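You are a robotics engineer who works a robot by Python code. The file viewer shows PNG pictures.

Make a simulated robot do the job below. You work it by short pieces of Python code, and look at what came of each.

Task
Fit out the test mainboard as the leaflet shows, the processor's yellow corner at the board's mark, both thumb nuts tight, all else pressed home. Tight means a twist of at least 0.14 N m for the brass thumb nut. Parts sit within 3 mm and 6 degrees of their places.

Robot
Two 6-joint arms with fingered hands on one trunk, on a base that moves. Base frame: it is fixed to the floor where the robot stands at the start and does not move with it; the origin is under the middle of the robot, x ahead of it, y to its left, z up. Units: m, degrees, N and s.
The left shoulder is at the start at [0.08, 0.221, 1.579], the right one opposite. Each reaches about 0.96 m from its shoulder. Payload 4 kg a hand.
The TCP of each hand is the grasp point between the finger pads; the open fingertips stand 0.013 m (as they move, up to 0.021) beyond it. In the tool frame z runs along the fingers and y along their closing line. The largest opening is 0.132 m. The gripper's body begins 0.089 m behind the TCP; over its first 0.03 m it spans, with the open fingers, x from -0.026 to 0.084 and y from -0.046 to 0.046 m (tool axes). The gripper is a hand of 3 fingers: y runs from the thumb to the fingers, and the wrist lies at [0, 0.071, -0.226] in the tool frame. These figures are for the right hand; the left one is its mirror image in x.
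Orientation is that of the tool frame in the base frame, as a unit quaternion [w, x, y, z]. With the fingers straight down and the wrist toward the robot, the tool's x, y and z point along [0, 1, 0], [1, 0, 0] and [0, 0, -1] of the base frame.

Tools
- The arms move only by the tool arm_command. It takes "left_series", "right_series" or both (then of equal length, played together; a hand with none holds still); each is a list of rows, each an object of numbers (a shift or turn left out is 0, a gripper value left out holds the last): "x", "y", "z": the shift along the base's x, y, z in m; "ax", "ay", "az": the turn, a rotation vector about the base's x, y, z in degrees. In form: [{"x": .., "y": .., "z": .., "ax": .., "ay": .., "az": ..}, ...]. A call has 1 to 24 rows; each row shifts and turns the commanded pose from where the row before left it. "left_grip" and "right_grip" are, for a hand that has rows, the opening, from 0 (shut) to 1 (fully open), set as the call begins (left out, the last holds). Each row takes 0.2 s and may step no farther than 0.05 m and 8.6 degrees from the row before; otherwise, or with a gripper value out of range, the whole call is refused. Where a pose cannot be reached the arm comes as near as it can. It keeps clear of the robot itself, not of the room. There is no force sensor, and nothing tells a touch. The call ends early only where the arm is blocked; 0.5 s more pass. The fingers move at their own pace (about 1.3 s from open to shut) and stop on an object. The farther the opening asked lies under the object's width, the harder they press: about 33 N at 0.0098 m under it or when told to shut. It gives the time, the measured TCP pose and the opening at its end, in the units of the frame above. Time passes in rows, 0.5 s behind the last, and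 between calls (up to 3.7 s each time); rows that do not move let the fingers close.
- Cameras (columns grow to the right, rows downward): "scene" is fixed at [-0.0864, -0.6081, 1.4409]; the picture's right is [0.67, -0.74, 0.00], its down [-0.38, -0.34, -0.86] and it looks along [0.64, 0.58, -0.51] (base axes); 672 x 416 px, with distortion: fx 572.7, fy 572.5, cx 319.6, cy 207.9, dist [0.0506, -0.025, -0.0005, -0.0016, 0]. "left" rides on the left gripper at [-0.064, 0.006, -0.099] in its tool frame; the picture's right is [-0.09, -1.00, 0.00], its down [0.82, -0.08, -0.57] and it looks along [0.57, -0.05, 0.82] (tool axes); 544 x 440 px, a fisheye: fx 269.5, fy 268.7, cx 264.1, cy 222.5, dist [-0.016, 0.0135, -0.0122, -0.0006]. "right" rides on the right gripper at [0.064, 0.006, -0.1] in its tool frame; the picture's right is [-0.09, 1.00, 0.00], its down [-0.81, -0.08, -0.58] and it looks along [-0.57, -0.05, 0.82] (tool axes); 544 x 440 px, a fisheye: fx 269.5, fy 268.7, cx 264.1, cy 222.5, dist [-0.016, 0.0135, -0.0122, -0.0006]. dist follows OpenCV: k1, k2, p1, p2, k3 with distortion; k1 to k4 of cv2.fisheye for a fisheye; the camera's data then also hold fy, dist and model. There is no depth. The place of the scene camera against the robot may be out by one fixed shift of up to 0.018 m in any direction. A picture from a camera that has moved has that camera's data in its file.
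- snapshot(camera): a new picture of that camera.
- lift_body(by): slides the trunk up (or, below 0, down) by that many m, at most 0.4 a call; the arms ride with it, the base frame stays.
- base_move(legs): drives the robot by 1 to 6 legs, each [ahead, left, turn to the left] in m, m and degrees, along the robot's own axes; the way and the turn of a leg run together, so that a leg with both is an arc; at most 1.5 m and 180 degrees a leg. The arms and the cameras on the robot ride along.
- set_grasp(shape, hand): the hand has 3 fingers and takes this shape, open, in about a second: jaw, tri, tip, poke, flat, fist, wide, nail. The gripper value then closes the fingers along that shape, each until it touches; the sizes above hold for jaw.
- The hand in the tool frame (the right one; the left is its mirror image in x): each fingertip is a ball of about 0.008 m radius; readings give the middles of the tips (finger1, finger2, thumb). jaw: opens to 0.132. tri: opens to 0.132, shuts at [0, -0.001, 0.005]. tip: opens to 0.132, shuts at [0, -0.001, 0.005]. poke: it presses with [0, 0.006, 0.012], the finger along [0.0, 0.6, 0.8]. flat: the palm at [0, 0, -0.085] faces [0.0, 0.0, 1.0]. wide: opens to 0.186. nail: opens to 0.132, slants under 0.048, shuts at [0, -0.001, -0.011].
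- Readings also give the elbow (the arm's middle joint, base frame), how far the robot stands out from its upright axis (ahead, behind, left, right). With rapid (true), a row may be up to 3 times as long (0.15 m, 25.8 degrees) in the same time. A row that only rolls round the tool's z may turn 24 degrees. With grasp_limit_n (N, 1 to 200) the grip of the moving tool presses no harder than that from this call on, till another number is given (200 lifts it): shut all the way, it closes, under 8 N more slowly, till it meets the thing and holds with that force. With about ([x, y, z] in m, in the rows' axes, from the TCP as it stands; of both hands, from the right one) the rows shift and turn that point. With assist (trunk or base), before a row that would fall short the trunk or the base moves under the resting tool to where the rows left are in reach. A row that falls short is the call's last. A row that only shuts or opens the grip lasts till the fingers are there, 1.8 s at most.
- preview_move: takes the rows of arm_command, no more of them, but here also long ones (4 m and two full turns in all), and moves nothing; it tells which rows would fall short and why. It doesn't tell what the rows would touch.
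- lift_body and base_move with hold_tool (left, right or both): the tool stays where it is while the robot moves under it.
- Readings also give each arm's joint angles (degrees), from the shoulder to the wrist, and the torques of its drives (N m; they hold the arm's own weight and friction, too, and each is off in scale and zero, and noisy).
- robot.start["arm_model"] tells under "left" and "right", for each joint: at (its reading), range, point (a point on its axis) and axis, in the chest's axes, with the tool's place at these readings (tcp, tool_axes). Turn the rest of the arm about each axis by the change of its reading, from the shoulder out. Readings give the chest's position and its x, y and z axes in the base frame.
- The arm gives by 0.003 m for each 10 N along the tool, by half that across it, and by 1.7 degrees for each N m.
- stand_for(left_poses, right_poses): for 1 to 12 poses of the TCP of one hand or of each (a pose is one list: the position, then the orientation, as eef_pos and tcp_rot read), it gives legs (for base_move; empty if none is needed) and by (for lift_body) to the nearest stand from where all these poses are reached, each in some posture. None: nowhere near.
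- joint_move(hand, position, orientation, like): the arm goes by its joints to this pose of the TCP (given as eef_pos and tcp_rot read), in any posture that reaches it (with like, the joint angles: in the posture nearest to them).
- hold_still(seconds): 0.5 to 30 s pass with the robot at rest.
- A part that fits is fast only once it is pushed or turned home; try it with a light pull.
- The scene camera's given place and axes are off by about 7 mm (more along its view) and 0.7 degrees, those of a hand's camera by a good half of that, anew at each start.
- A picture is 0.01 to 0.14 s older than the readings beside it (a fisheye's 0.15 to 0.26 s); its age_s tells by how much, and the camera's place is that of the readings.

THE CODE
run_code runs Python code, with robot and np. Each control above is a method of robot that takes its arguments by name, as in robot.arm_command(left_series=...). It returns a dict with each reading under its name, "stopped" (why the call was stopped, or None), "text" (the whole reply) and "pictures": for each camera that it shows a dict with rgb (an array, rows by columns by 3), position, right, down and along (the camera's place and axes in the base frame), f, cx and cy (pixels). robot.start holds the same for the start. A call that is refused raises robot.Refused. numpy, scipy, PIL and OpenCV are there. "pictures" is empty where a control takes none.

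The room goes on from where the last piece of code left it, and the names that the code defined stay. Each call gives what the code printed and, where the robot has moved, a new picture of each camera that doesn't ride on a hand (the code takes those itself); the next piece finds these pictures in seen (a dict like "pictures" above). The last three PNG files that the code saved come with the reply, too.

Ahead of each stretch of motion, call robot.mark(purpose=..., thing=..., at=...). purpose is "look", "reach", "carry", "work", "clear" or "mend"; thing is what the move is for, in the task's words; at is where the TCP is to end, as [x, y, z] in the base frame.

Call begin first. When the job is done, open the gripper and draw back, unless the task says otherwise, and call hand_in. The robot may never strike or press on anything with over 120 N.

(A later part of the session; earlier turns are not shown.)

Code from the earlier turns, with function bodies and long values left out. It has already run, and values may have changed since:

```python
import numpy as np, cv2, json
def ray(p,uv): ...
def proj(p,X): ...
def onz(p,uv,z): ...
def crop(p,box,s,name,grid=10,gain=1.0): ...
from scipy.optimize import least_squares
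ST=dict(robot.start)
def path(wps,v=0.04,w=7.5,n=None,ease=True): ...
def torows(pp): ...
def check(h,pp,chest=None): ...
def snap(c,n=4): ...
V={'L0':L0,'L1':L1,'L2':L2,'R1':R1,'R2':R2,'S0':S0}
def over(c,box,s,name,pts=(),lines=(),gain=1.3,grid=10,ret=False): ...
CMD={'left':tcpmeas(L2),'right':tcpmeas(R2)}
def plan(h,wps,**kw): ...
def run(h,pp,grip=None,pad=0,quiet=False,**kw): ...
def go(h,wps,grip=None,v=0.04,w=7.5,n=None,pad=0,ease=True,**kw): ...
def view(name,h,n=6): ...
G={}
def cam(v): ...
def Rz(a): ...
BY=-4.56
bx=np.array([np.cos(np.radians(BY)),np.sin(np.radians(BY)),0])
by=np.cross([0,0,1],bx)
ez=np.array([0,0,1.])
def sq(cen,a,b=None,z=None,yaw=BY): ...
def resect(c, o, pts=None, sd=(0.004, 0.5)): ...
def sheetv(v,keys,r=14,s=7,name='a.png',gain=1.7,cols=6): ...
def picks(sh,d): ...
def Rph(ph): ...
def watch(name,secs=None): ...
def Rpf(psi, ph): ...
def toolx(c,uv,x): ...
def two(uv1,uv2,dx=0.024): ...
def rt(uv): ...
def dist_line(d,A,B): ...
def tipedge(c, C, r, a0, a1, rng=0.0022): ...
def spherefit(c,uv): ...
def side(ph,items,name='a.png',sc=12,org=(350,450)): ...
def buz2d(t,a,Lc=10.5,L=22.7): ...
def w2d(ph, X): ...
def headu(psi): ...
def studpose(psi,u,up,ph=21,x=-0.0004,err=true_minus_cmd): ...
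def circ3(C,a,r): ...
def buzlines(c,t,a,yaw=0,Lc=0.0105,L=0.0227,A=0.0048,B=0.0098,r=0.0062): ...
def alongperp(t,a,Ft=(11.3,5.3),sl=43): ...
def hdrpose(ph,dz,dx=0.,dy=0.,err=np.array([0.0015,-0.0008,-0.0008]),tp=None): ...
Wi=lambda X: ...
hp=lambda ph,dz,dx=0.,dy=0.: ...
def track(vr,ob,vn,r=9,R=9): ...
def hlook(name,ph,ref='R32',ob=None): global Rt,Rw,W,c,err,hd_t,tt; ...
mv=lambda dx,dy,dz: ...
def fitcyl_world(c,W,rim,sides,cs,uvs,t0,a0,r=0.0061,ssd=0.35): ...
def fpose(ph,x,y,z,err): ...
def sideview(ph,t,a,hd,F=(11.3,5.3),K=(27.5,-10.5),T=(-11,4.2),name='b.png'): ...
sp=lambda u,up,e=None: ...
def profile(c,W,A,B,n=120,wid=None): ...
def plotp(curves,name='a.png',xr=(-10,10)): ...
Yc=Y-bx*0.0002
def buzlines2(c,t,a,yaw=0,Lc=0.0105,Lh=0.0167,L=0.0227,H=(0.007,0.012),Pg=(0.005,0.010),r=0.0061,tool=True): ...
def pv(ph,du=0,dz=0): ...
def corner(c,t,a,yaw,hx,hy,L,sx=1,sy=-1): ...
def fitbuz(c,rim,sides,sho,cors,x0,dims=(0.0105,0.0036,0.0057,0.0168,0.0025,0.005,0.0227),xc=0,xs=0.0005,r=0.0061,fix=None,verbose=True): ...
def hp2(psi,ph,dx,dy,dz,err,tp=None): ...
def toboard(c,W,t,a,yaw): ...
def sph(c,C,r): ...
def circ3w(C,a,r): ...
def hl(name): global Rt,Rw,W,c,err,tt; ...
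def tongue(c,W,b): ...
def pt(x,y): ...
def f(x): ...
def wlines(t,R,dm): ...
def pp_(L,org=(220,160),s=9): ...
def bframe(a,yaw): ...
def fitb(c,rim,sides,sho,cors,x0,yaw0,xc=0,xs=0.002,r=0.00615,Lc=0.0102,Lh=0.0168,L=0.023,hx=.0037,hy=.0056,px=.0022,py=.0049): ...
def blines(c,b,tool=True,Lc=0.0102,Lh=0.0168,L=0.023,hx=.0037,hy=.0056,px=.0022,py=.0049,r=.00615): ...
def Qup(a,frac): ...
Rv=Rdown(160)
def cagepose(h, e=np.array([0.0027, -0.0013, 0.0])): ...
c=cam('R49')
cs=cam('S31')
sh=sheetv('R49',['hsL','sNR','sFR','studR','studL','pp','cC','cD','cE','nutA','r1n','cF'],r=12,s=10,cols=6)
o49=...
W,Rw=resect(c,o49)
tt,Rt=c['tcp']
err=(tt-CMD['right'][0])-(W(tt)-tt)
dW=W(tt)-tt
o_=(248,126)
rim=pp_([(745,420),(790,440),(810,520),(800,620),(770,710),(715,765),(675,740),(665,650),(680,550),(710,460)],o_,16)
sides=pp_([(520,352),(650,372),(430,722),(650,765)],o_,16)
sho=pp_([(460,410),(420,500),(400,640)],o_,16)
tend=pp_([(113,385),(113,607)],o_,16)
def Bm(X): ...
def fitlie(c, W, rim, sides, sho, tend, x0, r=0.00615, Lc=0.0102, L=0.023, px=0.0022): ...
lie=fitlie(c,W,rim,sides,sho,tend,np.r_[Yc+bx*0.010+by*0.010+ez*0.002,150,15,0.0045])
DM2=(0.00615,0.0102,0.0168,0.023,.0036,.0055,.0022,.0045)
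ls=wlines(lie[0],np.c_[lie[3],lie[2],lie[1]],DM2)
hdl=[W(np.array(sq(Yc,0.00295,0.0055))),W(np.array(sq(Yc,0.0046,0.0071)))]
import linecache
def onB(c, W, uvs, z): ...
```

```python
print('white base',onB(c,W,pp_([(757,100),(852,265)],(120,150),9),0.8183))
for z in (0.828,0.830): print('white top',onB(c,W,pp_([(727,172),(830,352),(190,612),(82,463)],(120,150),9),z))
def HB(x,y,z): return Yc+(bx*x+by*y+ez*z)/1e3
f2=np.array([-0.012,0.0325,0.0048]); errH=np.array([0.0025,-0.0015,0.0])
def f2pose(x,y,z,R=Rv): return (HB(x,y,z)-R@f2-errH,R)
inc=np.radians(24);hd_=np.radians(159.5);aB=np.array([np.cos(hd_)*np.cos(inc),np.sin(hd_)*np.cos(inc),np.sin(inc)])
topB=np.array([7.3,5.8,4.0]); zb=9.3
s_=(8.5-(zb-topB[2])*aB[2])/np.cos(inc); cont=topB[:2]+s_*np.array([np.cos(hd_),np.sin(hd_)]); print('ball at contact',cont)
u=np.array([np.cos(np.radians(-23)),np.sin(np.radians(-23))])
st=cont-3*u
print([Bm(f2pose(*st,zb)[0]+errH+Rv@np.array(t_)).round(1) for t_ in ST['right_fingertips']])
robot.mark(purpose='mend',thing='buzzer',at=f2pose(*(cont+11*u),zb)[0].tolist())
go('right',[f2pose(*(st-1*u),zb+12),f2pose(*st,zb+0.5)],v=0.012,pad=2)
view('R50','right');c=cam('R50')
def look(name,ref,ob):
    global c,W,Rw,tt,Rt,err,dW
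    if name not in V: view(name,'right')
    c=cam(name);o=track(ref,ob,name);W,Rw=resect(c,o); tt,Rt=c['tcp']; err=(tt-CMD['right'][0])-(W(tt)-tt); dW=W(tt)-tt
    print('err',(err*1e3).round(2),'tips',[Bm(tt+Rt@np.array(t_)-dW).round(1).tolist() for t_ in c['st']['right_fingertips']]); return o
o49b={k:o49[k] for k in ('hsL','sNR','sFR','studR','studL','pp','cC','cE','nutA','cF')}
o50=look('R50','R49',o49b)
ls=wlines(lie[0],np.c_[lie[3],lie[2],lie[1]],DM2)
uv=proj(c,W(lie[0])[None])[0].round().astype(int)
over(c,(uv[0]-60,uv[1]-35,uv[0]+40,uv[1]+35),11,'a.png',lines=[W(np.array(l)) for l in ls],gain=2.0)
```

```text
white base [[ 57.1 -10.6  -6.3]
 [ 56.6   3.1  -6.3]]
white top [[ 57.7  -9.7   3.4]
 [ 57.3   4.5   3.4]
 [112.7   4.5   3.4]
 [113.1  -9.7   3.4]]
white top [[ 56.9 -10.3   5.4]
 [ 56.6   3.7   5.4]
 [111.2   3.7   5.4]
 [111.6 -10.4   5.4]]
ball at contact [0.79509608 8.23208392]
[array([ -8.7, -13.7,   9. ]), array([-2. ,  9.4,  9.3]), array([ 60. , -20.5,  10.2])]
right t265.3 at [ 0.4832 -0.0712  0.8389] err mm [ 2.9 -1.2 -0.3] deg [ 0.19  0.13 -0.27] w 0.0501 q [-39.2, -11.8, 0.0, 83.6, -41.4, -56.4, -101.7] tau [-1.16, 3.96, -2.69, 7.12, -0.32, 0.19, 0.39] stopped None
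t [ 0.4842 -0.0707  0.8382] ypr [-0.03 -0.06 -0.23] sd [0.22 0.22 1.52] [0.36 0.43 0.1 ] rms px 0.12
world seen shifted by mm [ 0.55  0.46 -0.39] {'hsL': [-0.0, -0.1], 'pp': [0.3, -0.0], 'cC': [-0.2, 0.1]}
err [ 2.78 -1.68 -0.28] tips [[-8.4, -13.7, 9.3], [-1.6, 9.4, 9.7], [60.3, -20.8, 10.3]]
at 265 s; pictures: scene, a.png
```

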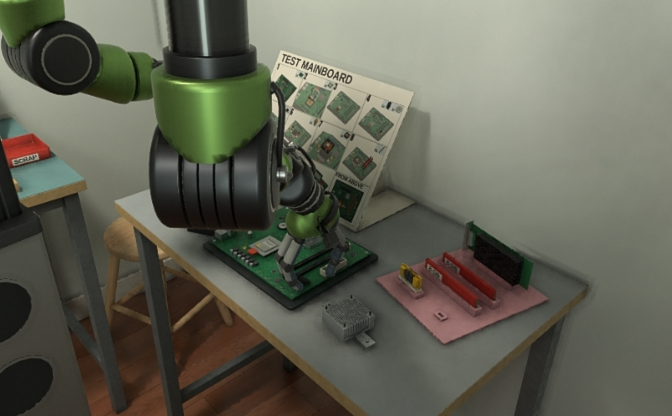

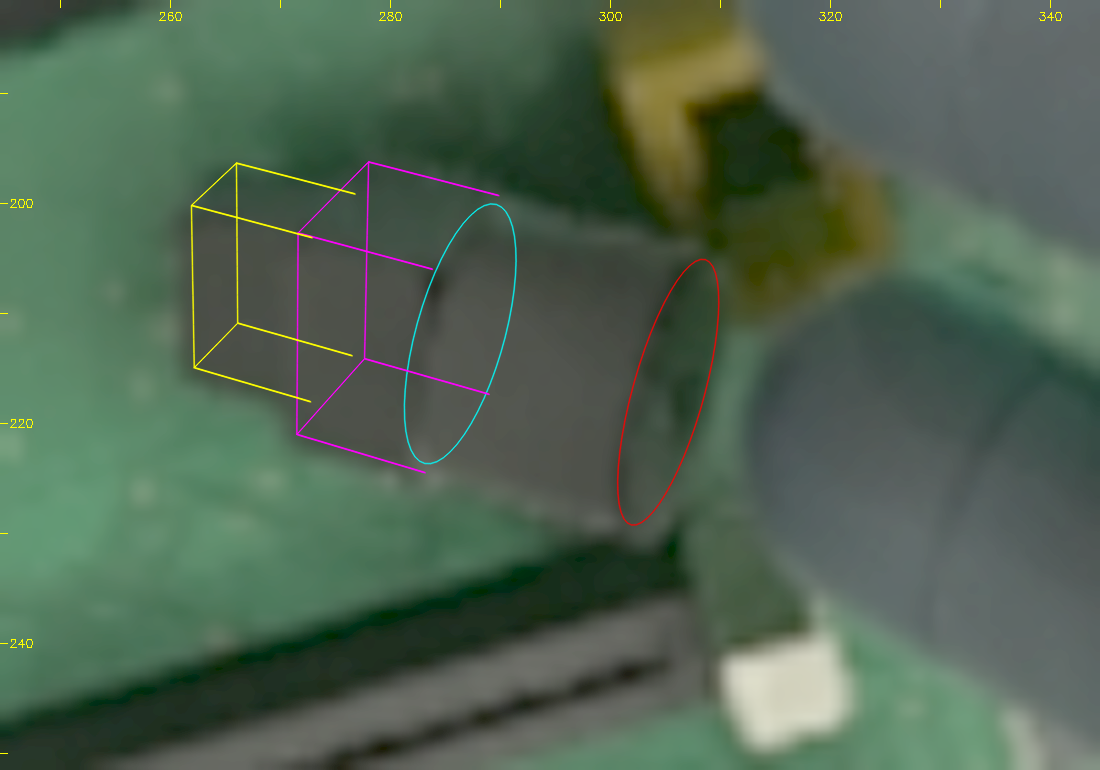

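```python
robot.mark(purpose='mend',thing='buzzer',at=f2pose(*(cont+10*u),zb)[0].tolist())
go('right',[f2pose(*(cont+10*u),zb-0.3)],n=4,pad=2)
o51=look('R51','R50',{k:tuple(proj(cam('R50'),W(G[k])[None])[0]) for k in ('hsL','sNR','sFR','studR','studL','pp','cC','cE','nutA','cD','coin')})
crop(c,(250,180,330,245),14,'a.png',gain=2.2)
crop(c,(0,0,544,440),2,'b.png',grid=20,gain=1.5)
```

```text
right t266.6 at [ 0.494  -0.079   0.8375] err mm [ 2.2 -3.  -0.9] deg [ 0.19  0.13 -0.27] w 0.0499 q [-36.6, -11.0, 0.0, 82.8, -40.9, -54.7, -103.9] tau [-1.24, 4.15, -2.22, 9.44, -0.52, 0.01, 0.4] stopped None
t [ 0.4938 -0.0797  0.8377] ypr [-0.1  -0.43 -0.3 ] sd [0.16 0.2  0.43] [0.16 0.2  0.07] rms px 0.49
world seen shifted by mm [-0.3  -0.84 -0.23] {'hsL': [0.0, -0.2], 'sNR': [-0.2, 0.2], 'studR': [0.1, 0.2], 'studL': [0.5, 0.0], 'pp': [0.0, -0.1], 'cC': [-0.1, -0.0], 'cE': [1.4, -1.1], 'nutA': [0.3, 0.4], 'cD': [-1.3, 0.0], 'coin': [-0.6, -0.0]}
err [ 2.54 -2.03 -0.32] tips [[3.4, -19.2, 8.4], [11.0, 3.9, 8.7], [72.0, -26.2, 9.5]]
at 267 s; pictures: scene, a.png, b.png
```

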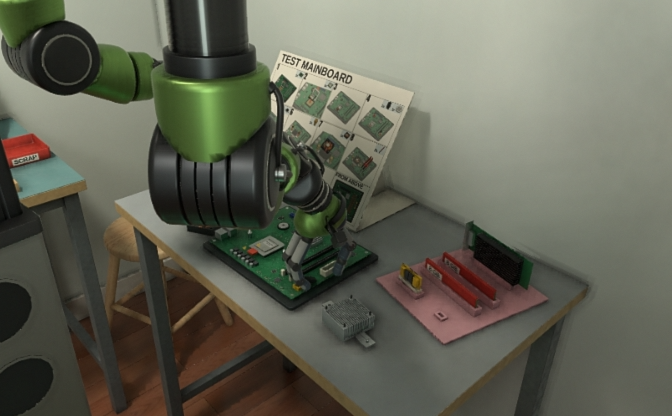

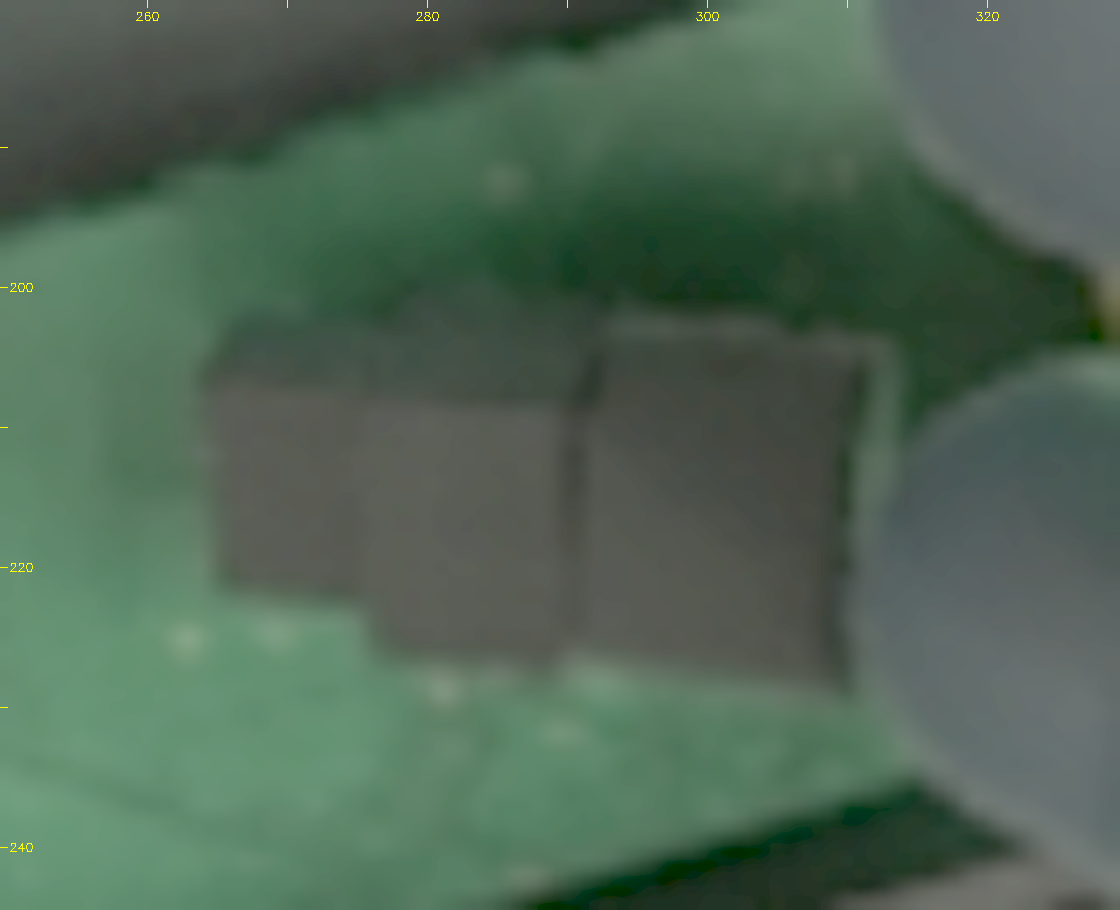

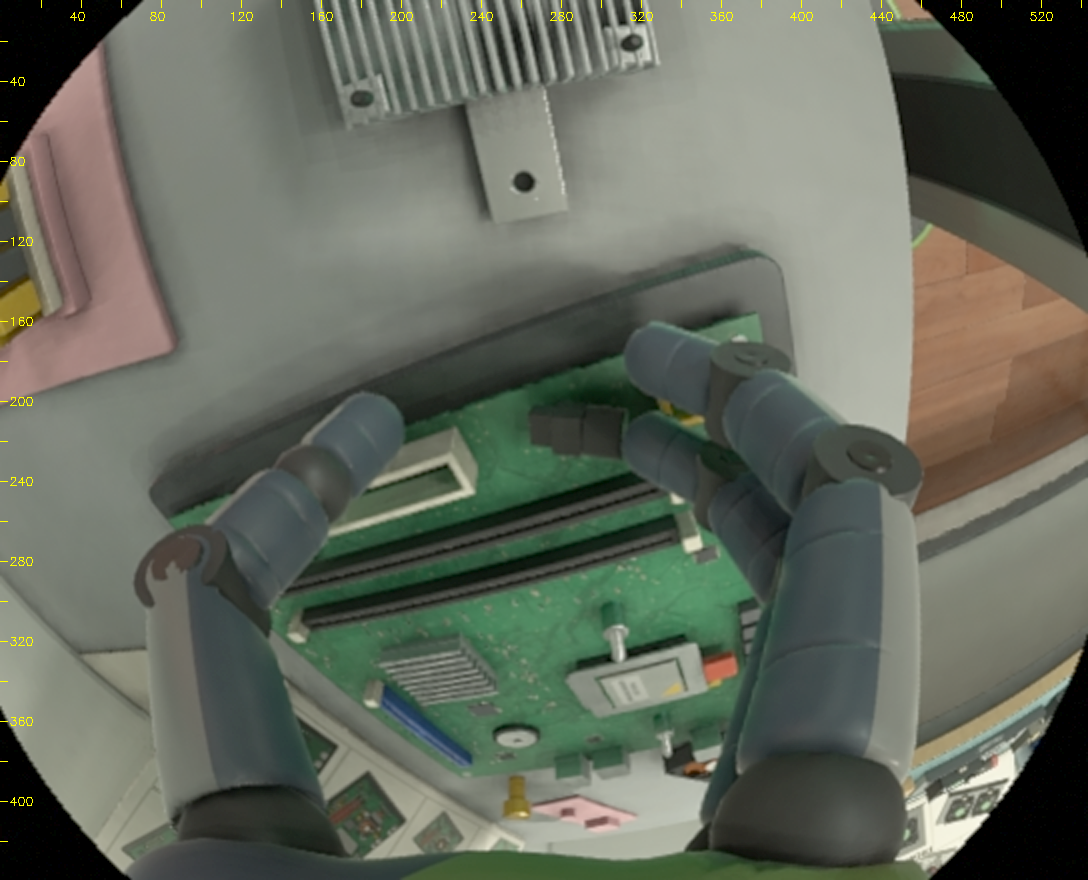

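```python
o_=(250,180)
def fitlie2(c,W,rim,sides,sho,cors,x0,free=False,dm=None,zs=0.0003):
    dm=np.array(dm if dm is not None else DM2)
    o=c['position'];rs=ray(c,sides) if len(sides) else []
    th=np.linspace(0,2*np.pi,721)
    def un(x):
        h,i=np.radians(x[3]),np.radians(x[4]);a=np.array([np.cos(h)*np.cos(i),np.sin(h)*np.cos(i),np.sin(i)]);e=np.array([-np.sin(h),np.cos(h),0]);u=np.cross(a,e)
        g=np.radians(x[5]);e,u=e*np.cos(g)+u*np.sin(g),u*np.cos(g)-e*np.sin(g)
        return x[:3],a,e,u,(x[6:] if free else dm)
    def f(x):
        t,a,e,u,d=un(x);r,Lc,Lh,L,hx,hy,px,py=d;tw=W(t);res=[]
        for pts,C in((rim,t),(sho,t-Lc*a)):
            q=proj(c,W(C+r*(np.outer(np.cos(th),e)+np.outer(np.sin(th),u))))
            res+=[np.linalg.norm(q-p,axis=1).min()/0.6 for p in pts]
        for dd in rs:
            n=np.cross(dd,a);n/=np.linalg.norm(n);res.append((abs((tw-o)@n)-r)/0.0003)
        D={'u':(hx,hy,Lc),'h':(hx,hy,Lh),'p':(px,py,L)}
        for k,su,se,uv in cors:
            A,B_,l=D[k];res+=list((proj(c,W(t-l*a+su*A*u+se*B_*e)[None])[0]-uv)/0.6)
        low=min((t-Lc*a)[2]-r*np.sqrt(1-a[2]**2),t[2]-r*np.sqrt(1-a[2]**2),min((t-L*a-px*u+s*py*e)[2] for s in(-1,1)))
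        res+=[(low-0.8183)/zs,x[5]/6]
        if free: res+=list((d-dm)/0.001)
        return np.array(res)
    x0=np.r_[x0,dm] if free else np.array(x0)
    s=least_squares(f,x0,x_scale=[1e-3]*3+[3,3,3]+([1e-3]*8 if free else []));t,a,e,u,d=un(s.x)
    print('top',Bm(t).round(1),'foot',Bm(t-d[3]*a).round(1),'heading(board) %.1f incl %.1f roll %.1f'%(s.x[3]-BY,s.x[4],s.x[5]),'dims',(d*1e3).round(1),'rms %.2f'%np.sqrt(np.mean(s.fun**2)))
    return t,a,e,u,d
q_=lambda x,y: pp_([(x,y)],o_,14)[0]
# e = heading+90 -> points to the camera side (-y)
cors=[('p',1,1,q_(203,378)),('p',1,-1,q_(220,590)),('p',-1,1,q_(235,318)),('h',1,1,q_(362,400)),('h',1,-1,q_(376,654)),('u',1,1,q_(572,405)),('u',1,-1,q_(560,666)),('h',-1,1,q_(405,290))]
rim=pp_([(868,350),(852,480),(838,620),(842,690)],o_,14);sides=pp_([(630,314),(770,322),(620,668),(800,692)],o_,14);sho=pp_([(600,340),(580,480),(574,600)],o_,14)
x0=np.r_[HB(18,2,2),158,10,0]
l51=fitlie2(c,W,rim,sides,sho,cors,x0); l51f=fitlie2(c,W,rim,sides,sho,cors,x0,free=True)
ls=wlines(l51f[0],np.c_[l51f[3],l51f[2],l51f[1]],l51f[4])
over(c,(250,180,330,245),14,'a.png',lines=[W(np.array(l)) for l in ls],gain=2.2)
```

```text
top [16.4  2.   2.1] foot [37.5 -5.2 -3.4] heading(board) 161.1 incl 13.8 roll 0.1 dims [ 6.2 10.2 16.8 23.   3.6  5.5  2.2  4.5] rms 0.63
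top [16.5  2.   2. ] foot [37.4 -5.5 -2.7] heading(board) 160.2 incl 11.9 roll 0.7 dims [ 6.4 10.  16.8 22.7  3.5  5.5  2.   4.6] rms 0.45
at 267 s; pictures: a.png
```

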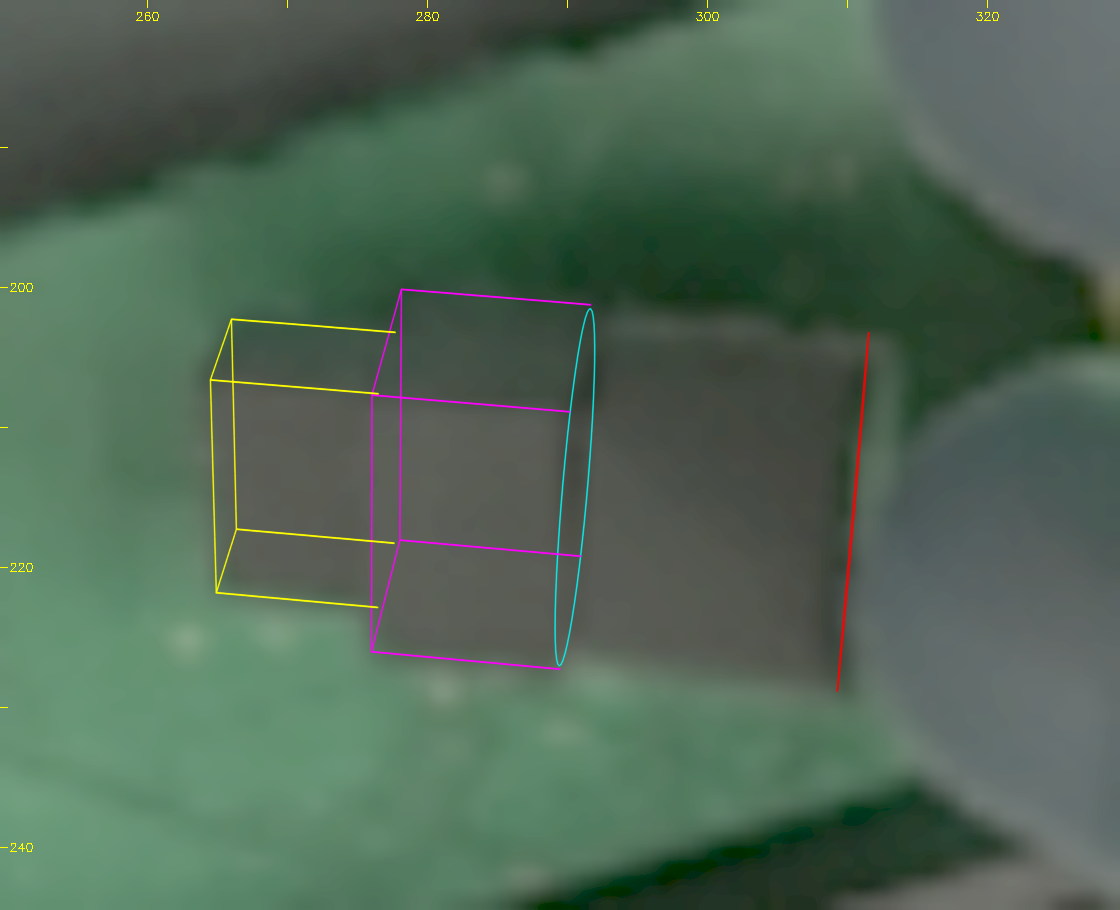

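```python
u2=np.array([np.cos(np.radians(-25)),np.sin(np.radians(-25))])
p1=mv(*(12*u2),-1.0); p2=(p1[0]+(bx*(-2.5*u2[0])+by*(-2.5*u2[1])+ez*0.5)/1e3,p1[1])
robot.mark(purpose='mend',thing='buzzer',at=p2[0].tolist())
run('right',path([CMD['right'],p1],n=4)+[p1,p2],pad=2)
o52=look('R52','R51',o51)
crop(c,(245,180,325,245),14,'a.png',gain=2.2)
```

```text
right t268.5 at [ 0.5026 -0.0817  0.8393] err mm [ 2.5 -1.   1.4] deg [ 0.19  0.13 -0.27] w 0.0499 q [-35.1, -10.4, 0.0, 82.1, -40.7, -53.8, -105.2] tau [-1.28, 3.79, -2.24, 8.29, -0.43, 0.01, 0.27] stopped None
t [ 0.503  -0.0813  0.8407] ypr [-0.13 -0.05 -0.32] sd [0.18 0.21 0.5 ] [0.16 0.2  0.08] rms px 0.74
world seen shifted by mm [0.17 0.54 1.68] {'hsL': [0.1, 0.2], 'sNR': [-0.1, -0.3], 'studR': [0.2, 1.5], 'studL': [0.7, 0.0], 'pp': [-0.3, -0.1], 'cC': [-0.0, -0.1], 'cE': [1.8, -1.2], 'nutA': [0.3, -0.0], 'cD': [-2.3, 0.1], 'coin': [-1.0, 0.1]}
err [ 2.59 -1.73 -0.6 ] tips [[12.0, -22.9, 7.6], [19.6, 0.2, 7.9], [80.6, -29.9, 8.7]]
at 268 s; pictures: scene, a.png
```

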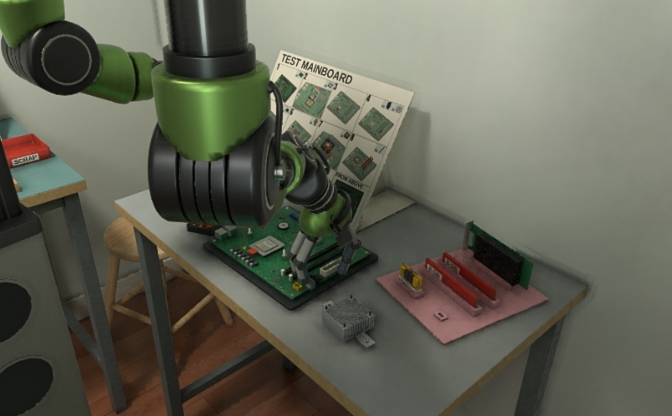

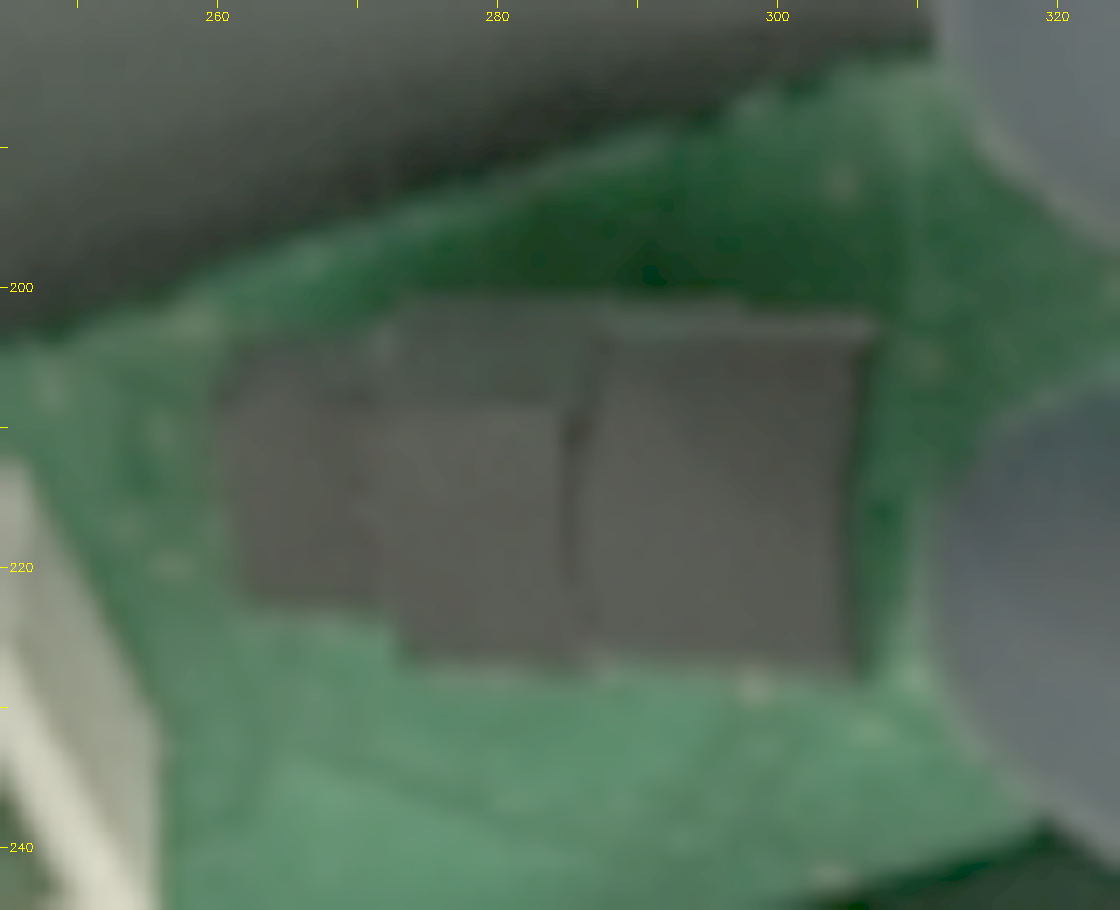

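```python
o_=(245,180);DM3=(0.00625,0.0100,0.0168,0.0227,.0035,.0055,.002,.0046)
cors=[('p',1,1,q_(212,400)),('p',1,-1,q_(245,604)),('p',-1,1,q_(245,338)),('h',1,1,q_(375,408)),('h',1,-1,q_(398,662)),('u',1,1,q_(570,402)),('u',1,-1,q_(572,668)),('h',-1,1,q_(405,297))]
rim=pp_([(872,340),(856,480),(852,600),(864,672)],o_,14);sides=pp_([(630,300),(830,315),(620,665),(800,678)],o_,14);sho=pp_([(605,340),(580,480),(580,600)],o_,14)
l52=fitlie2(c,W,rim,sides,sho,cors,np.r_[HB(27,-2,2),160,10,0],dm=DM3)
ls=wlines(l52[0],np.c_[l52[3],l52[2],l52[1]],l52[4])
over(c,(245,180,325,245),14,'a.png',lines=[W(np.array(l)) for l in ls],gain=2.2)
V['S32']=snap('scene',12); G['dv_S32']=G['dv_S0'];cs=cam('S32')
over(cs,(290,255,335,292),22,'b.png',lines=[np.array(l) for l in ls],gain=1.8)
```

```text
top [26.7 -3.5  1.8] foot [48.1 -9.6 -2.9] heading(board) 164.1 incl 11.9 roll 0.1 dims [ 6.2 10.  16.8 22.7  3.5  5.5  2.   4.6] rms 0.68
at 268 s; pictures: a.png, b.png
```

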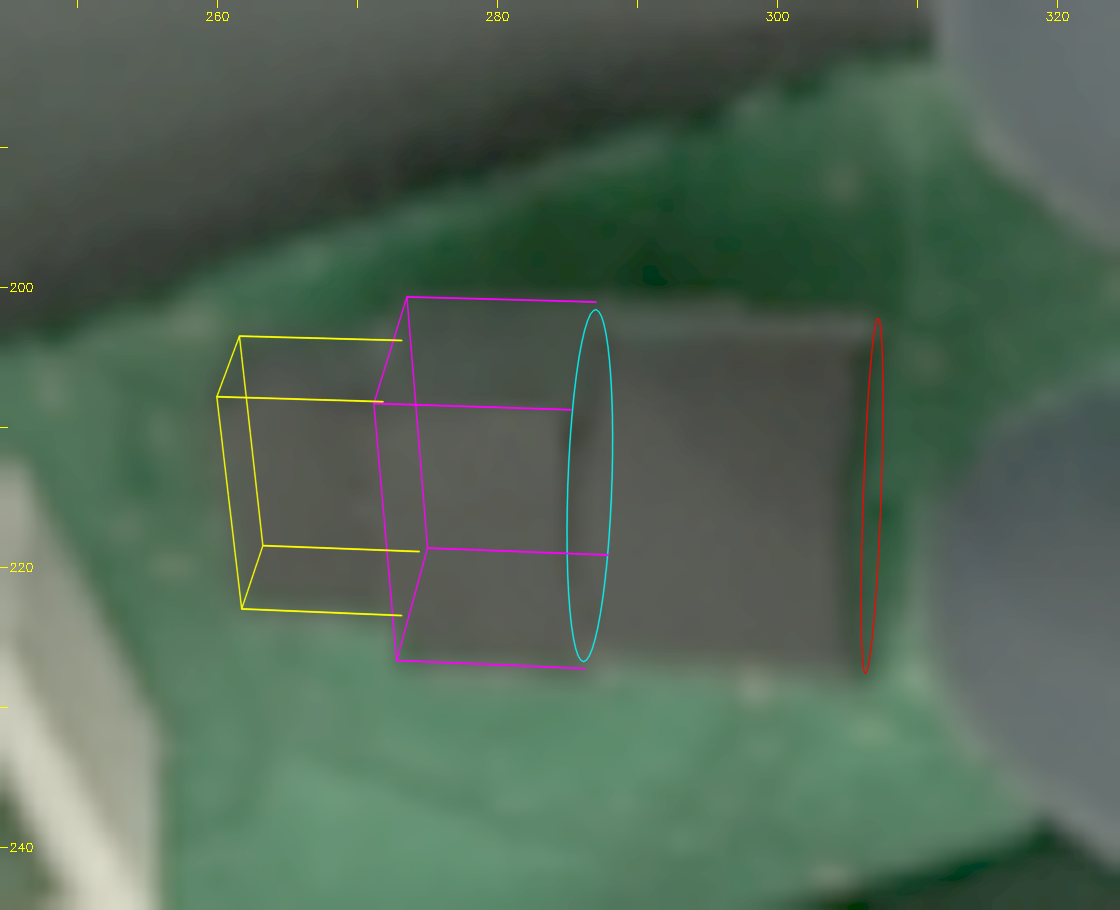

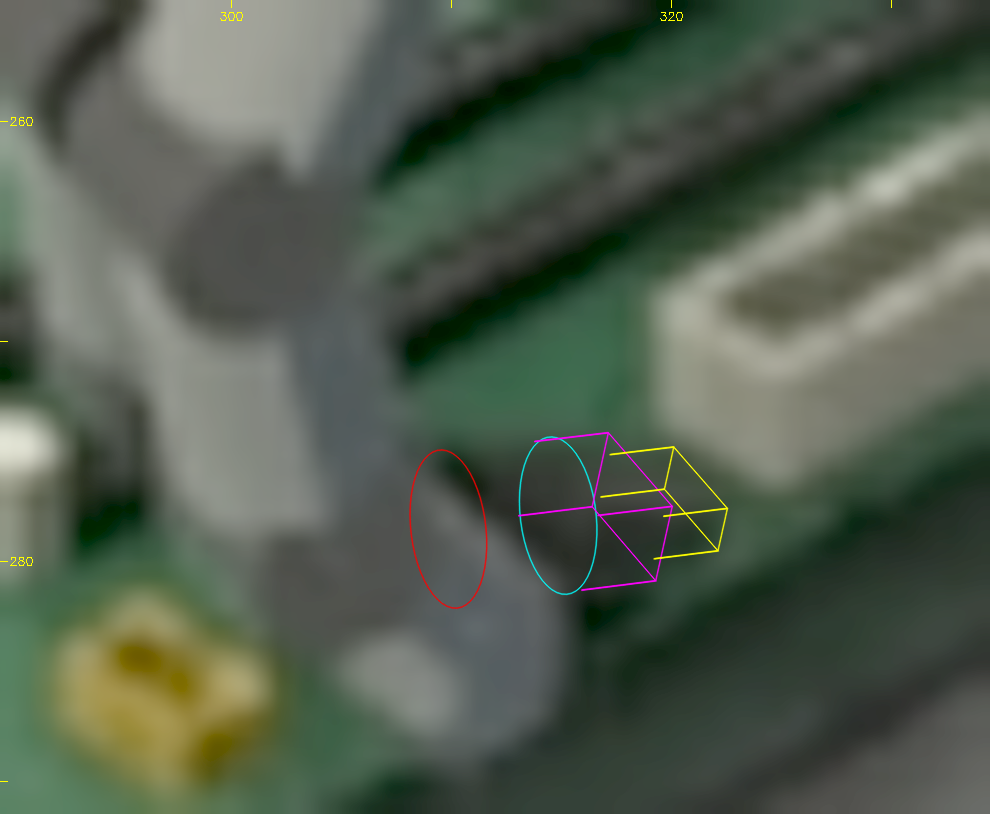

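```python
Tt=np.array([0.0,-0.0143,0.0042]);Ft=np.array([-0.0121,0.0140,0.0053]);nt=(Ft-Tt)/np.linalg.norm(Ft-Tt);Ct=Tt+(Ft-Tt)*16.25/31
def Rpin(hp,rho,n=None):
    # pinch axis horizontal with board heading hp; body leaning by rho toward heading hp-90
    n=nt if n is None else n
    zt=np.array([0,0,1.])-n*n[2];zt/=np.linalg.norm(zt);A=np.c_[n,zt,np.cross(n,zt)]
    nw=headu(hp+BY);zw=-ez*np.cos(np.radians(rho))-headu(hp+BY-90)*np.sin(np.radians(rho));B_=np.c_[nw,zw,np.cross(nw,zw)]
    return B_@A.T
def pinpose(x,y,z,hp,rho,e=None,C=None):
    R=Rpin(hp,rho);return (HB(x,y,z)-R@(Ct if C is None else C)-(errH if e is None else e),R)
Pp=Bm(l52[0]-0.0048*l52[1]);print(Pp)
errH=np.array([0.0026,-0.0018,0.0])
hov=pinpose(Pp[0],Pp[1],10.5,74,11)
tips15=np.array([[0.012,0.0158,0.0055],[-0.012,0.0158,0.0055],[0,-0.0162,0.0042]])
fin=pinpose(Pp[0],Pp[1],2.6,74,11)
print('final tips',[Bm(fin[0]+errH+fin[1]@t_).round(1).tolist() for t_ in tips15])
p0,R0=CMD['right']
mid=(p0+ez*0.012-bx*0.002,R0)
pp=plan('right',[mid,(hov[0]+ez*0.009,hov[1]),hov],v=0.015,w=8.0)
print(len(pp),robot.preview_move(right_series=torows(pp))['text'],check('right',pp))
```

```text
[31.22147152 -4.80745646  0.79274936]
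final tips [[11.4, 8.0, 6.5], [34.9, 11.1, 2.6], [27.0, -22.2, 2.4]]
12 every row is in reach
right fingertips at the last pose, as now bent (base frame): [[0.468, -0.035, 0.841], [0.492, -0.034, 0.837], [0.482, -0.102, 0.833]] ([55, 54, 53, 47, 41, 36, 31, 26, 22, 18, 16, 17], array([-33.,   3.,   0.,  70., -25., -98., -61.]))
at 268 s; pictures: scene
```

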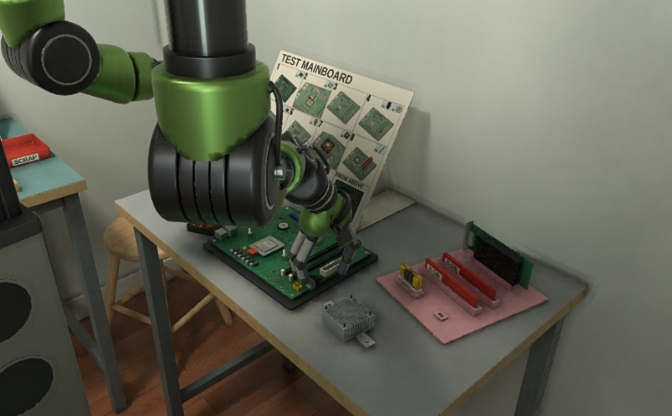

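```python
robot.mark(purpose='mend',thing='buzzer',at=hov[0].tolist())
go('right',[mid],n=1)
go('right',[(hov[0]+ez*0.009,hov[1]),hov],grip=0.015,v=0.015,w=8.0,pad=3)
view('R53','right');c=cam('R53');print(ST['right_fingertips'])
sh=sheetv('R53',['hsL','cA','cB','cC','cD','cE','cF','r1f','r2f','sFR','studR','studL','pp','sNR','r1n','r2n','coin','nutA'],r=12,s=10,name='c.png')
over(c,(0,0,544,440),2,'a.png',lines=[np.array(l) for l in ls],grid=20,gain=1.5)
```

```text
right t269.3 at [ 0.5003 -0.0816  0.8494] err mm [ 2.2 -1.1 -0.5] deg [ 0.19  0.13 -0.27] w 0.0499 q [-35.4, -11.4, 0.0, 85.1, -39.8, -55.5, -106.5] tau [-0.63, 4.44, -2.44, 7.93, -0.36, 0.19, 0.3] stopped None
right t272.1 at [ 0.4838 -0.0682  0.8402] err mm [ 3.5 -2.8 -0.6] deg [-0.03  0.31 -0.07] w 0.0153 q [-32.7, 3.2, 0.0, 69.0, -24.8, -97.2, -60.7] tau [-1.06, 7.06, -2.23, 7.68, -0.27, -0.43, 0.36] stopped None
[[0.0127, 0.0151, 0.0054], [-0.0122, 0.0152, 0.0046], [0.001, -0.0166, 0.0044]]
at 272 s; pictures: scene, c.png, a.png
```

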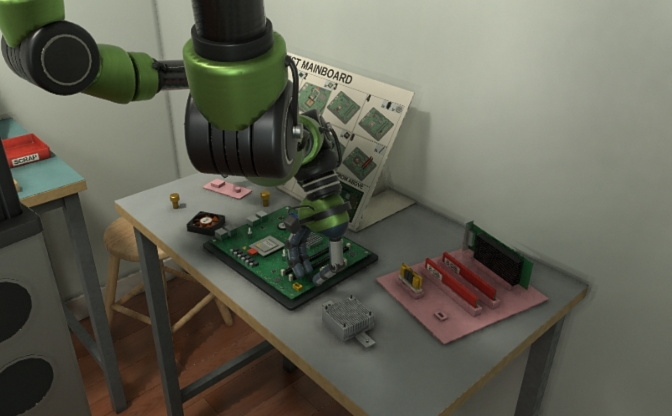

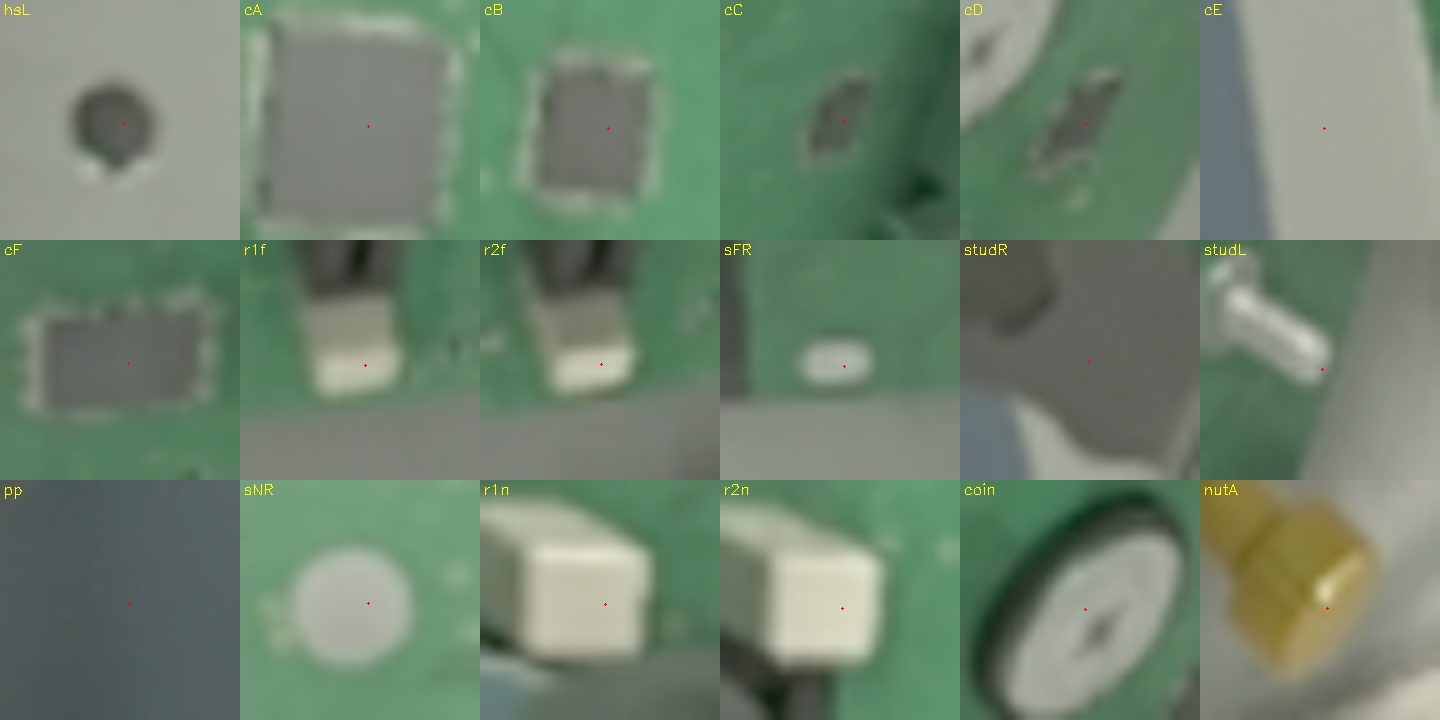

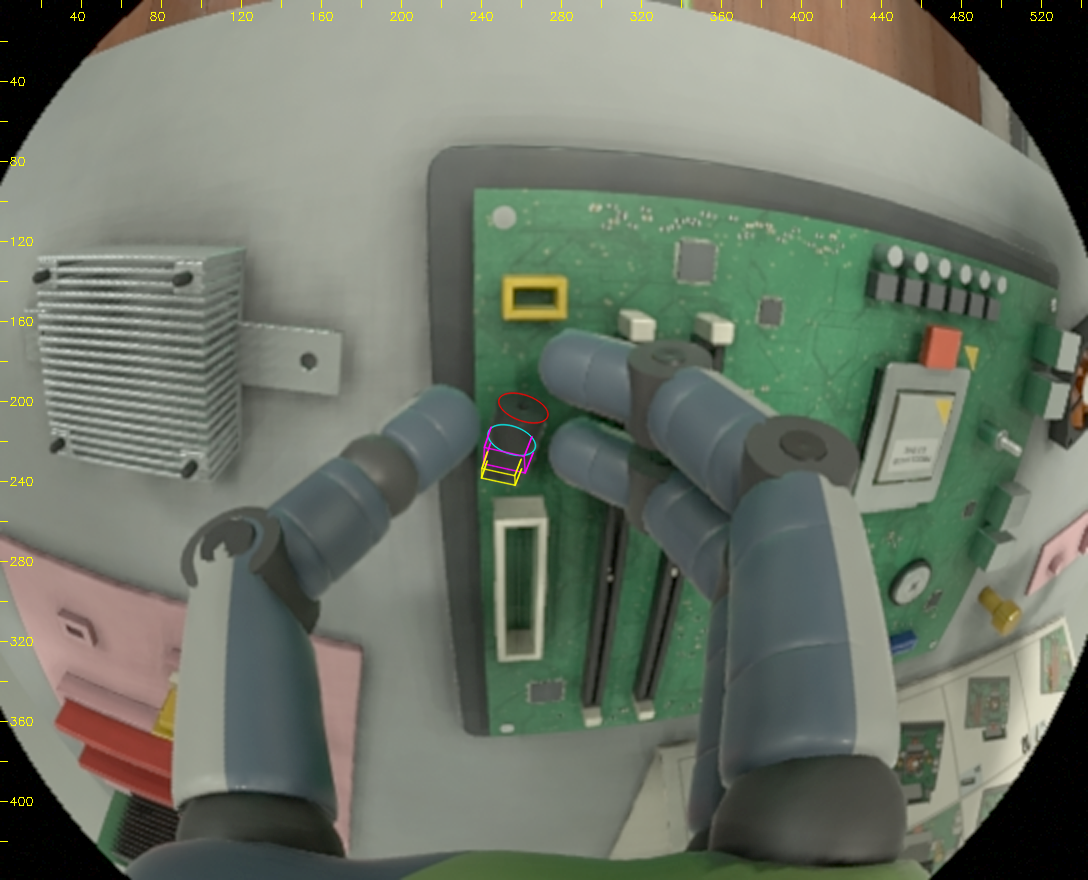

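```python
o53=picks(sh,{'hsL':(113,123),'cA':(356,130),'cB':(595,131),'cC':(840,120),'cD':(1078,123),'cF':(123,361),'r1f':(358,373),'r2f':(592,369),'sFR':(837,363),'sNR':(352,606),'r1n':(586,603),'r2n':(825,608),'nutA':(1322,612)})
W,Rw=resect(c,o53); tt,Rt=c['tcp']; err=(tt-CMD['right'][0])-(W(tt)-tt); dW=W(tt)-tt
print('err',(err*1e3).round(2),'tips',[Bm(tt+Rt@np.array(t_)-dW).round(1).tolist() for t_ in c['st']['right_fingertips']])
over(c,(230,185,290,255),14,'a.png',lines=[W(np.array(l)) for l in ls],gain=2.4)
hdl=[W(np.array(sq(Yc,0.0025,0.005))),W(np.array(sq(Yc,0.0046,0.0071)))]
over(c,(245,130,290,166),24,'b.png',lines=hdl,gain=1.2)
over(c,(238,240,282,336),10,'c.png',lines=[W(np.array([HB(56.8,-10.4,z),HB(56.8,3.6,z),HB(111.4,3.6,z),HB(111.4,-10.4,z),HB(56.8,-10.4,z)])) for z in (5.5,-6.3)],gain=1.2)
```

```text
t [ 0.4831 -0.0686  0.8403] ypr [ 0.02 -0.09 -0.  ] sd [0.12 0.12 0.27] [0.12 0.15 0.06] rms px 0.25
world seen shifted by mm [ 0.07 -0.7  -0.3 ] {'hsL': [0.1, 0.2], 'cA': [-0.3, -0.3], 'cB': [-0.0, -0.2], 'cC': [-0.2, 0.2], 'cD': [0.3, 0.2], 'cF': [-0.4, 0.3], 'r1f': [-0.2, -0.8], 'r2f': [-0.0, -0.4], 'sFR': [-0.1, 0.3], 'sNR': [0.1, 0.0], 'r1n': [0.3, 0.2], 'r2n': [0.2, 0.0], 'nutA': [0.2, -0.2]}
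err [ 2.63 -1.75  0.11] tips [[10.9, 7.3, 14.7], [35.4, 10.4, 11.3], [26.0, -22.7, 10.3]]
at 272 s; pictures: a.png, b.png, c.png
```

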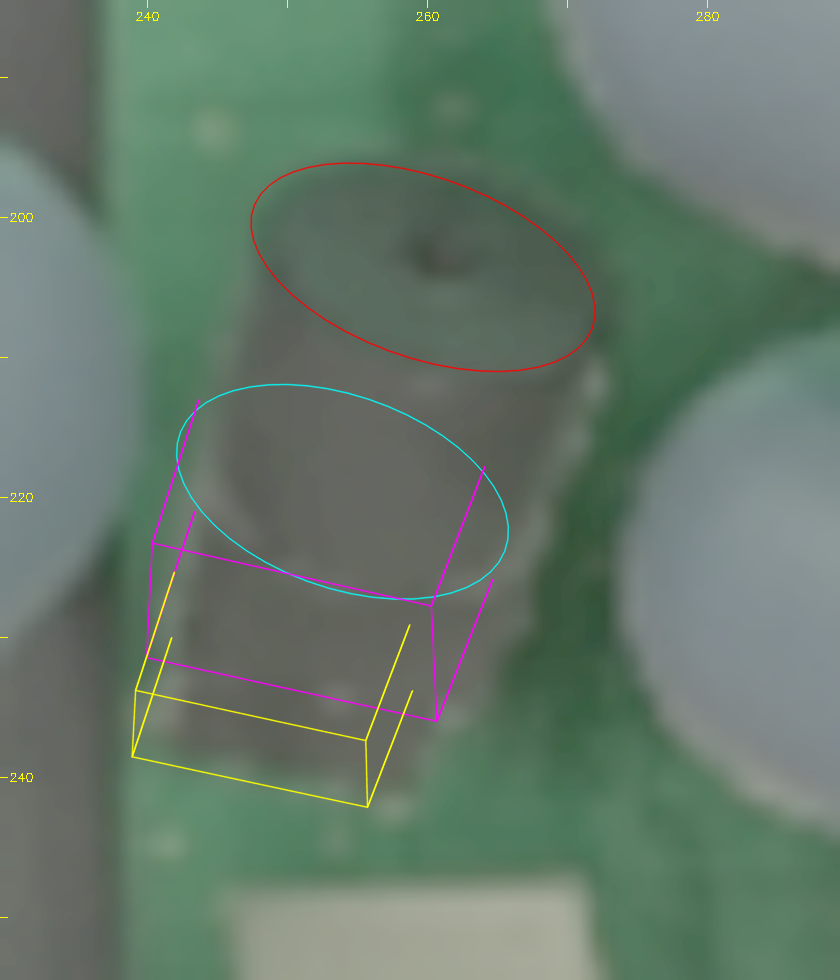

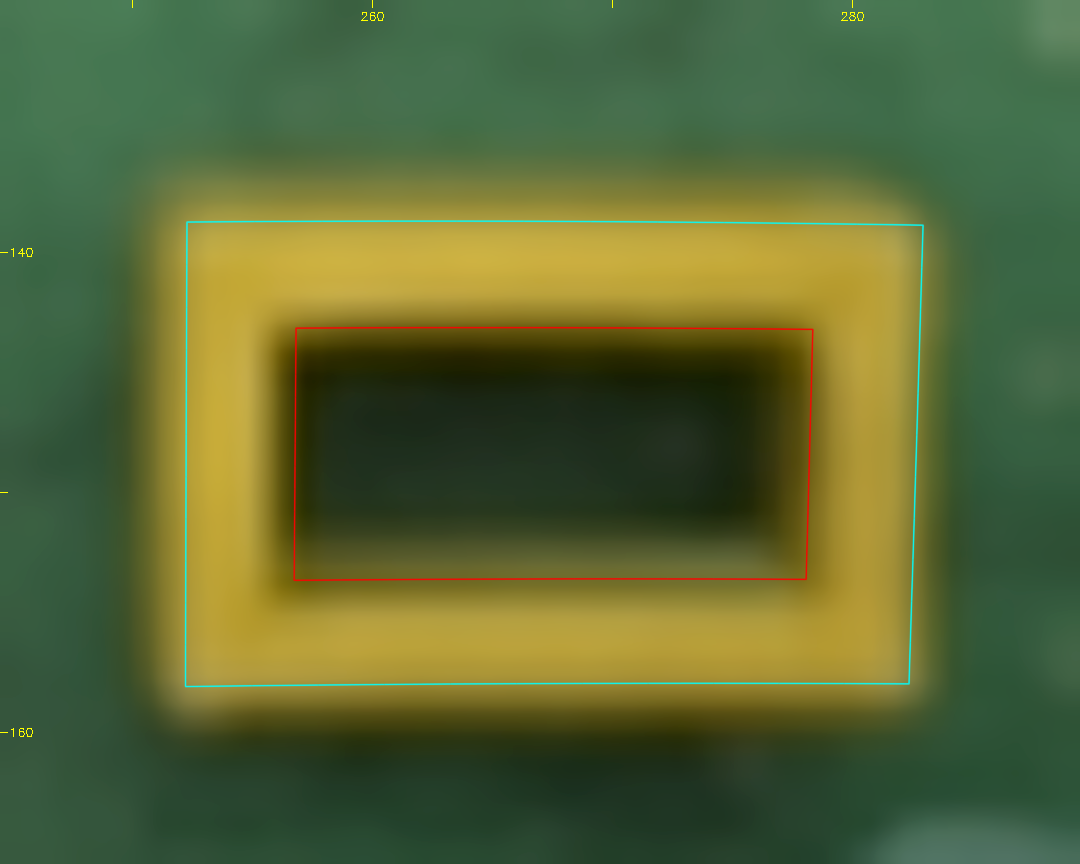

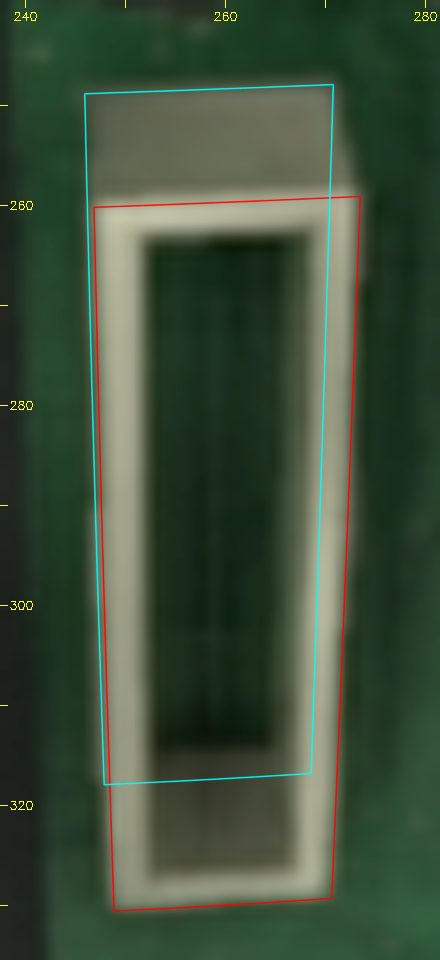

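```python
Yc2=HB(0.15,-0.25,0)
robot.mark(purpose='mend',thing='buzzer',at=mv(0.1,0.9,-8.3)[0].tolist())
go('right',[mv(0.1,0.9,-3),mv(0.1,0.9,-8.3)],n=3,pad=2)
o53b={k:o53[k] for k in ('hsL','cA','cB','cC','cD','cF','r1f','r2f','sFR','sNR','nutA')}
o54=look('R54','R53',o53b)
crop(c,(225,180,305,260),12,'a.png',gain=2.2)
```

```text
right t273.2 at [ 0.4821 -0.066   0.833 ] err mm [ 1.7 -1.5  0.5] deg [-0.03  0.31 -0.07] w 0.0154 q [-32.8, 3.8, 0.0, 66.9, -24.6, -95.8, -60.0] tau [-1.04, 5.79, -2.45, 7.72, -0.34, -0.3, 0.38] stopped None
t [ 0.4826 -0.0657  0.8326] ypr [-0.05 -0.05 -0.07] sd [0.15 0.12 0.32] [0.11 0.17 0.06] rms px 0.23
world seen shifted by mm [ 0.41  0.36 -0.12] {'hsL': [0.1, 0.2], 'cB': [0.2, -0.3], 'cC': [0.1, -0.2], 'cD': [-0.5, 0.0], 'cF': [-0.1, 0.2], 'r1f': [-0.0, -0.6], 'r2f': [-0.0, -0.2], 'sFR': [-0.2, 0.4], 'sNR': [0.0, 0.1], 'nutA': [0.3, 0.3]}
err [ 1.3  -1.88  0.31] tips [[9.7, 7.9, 6.6], [34.2, 11.1, 3.2], [24.8, -22.0, 2.2]]
at 273 s; pictures: scene, a.png
```

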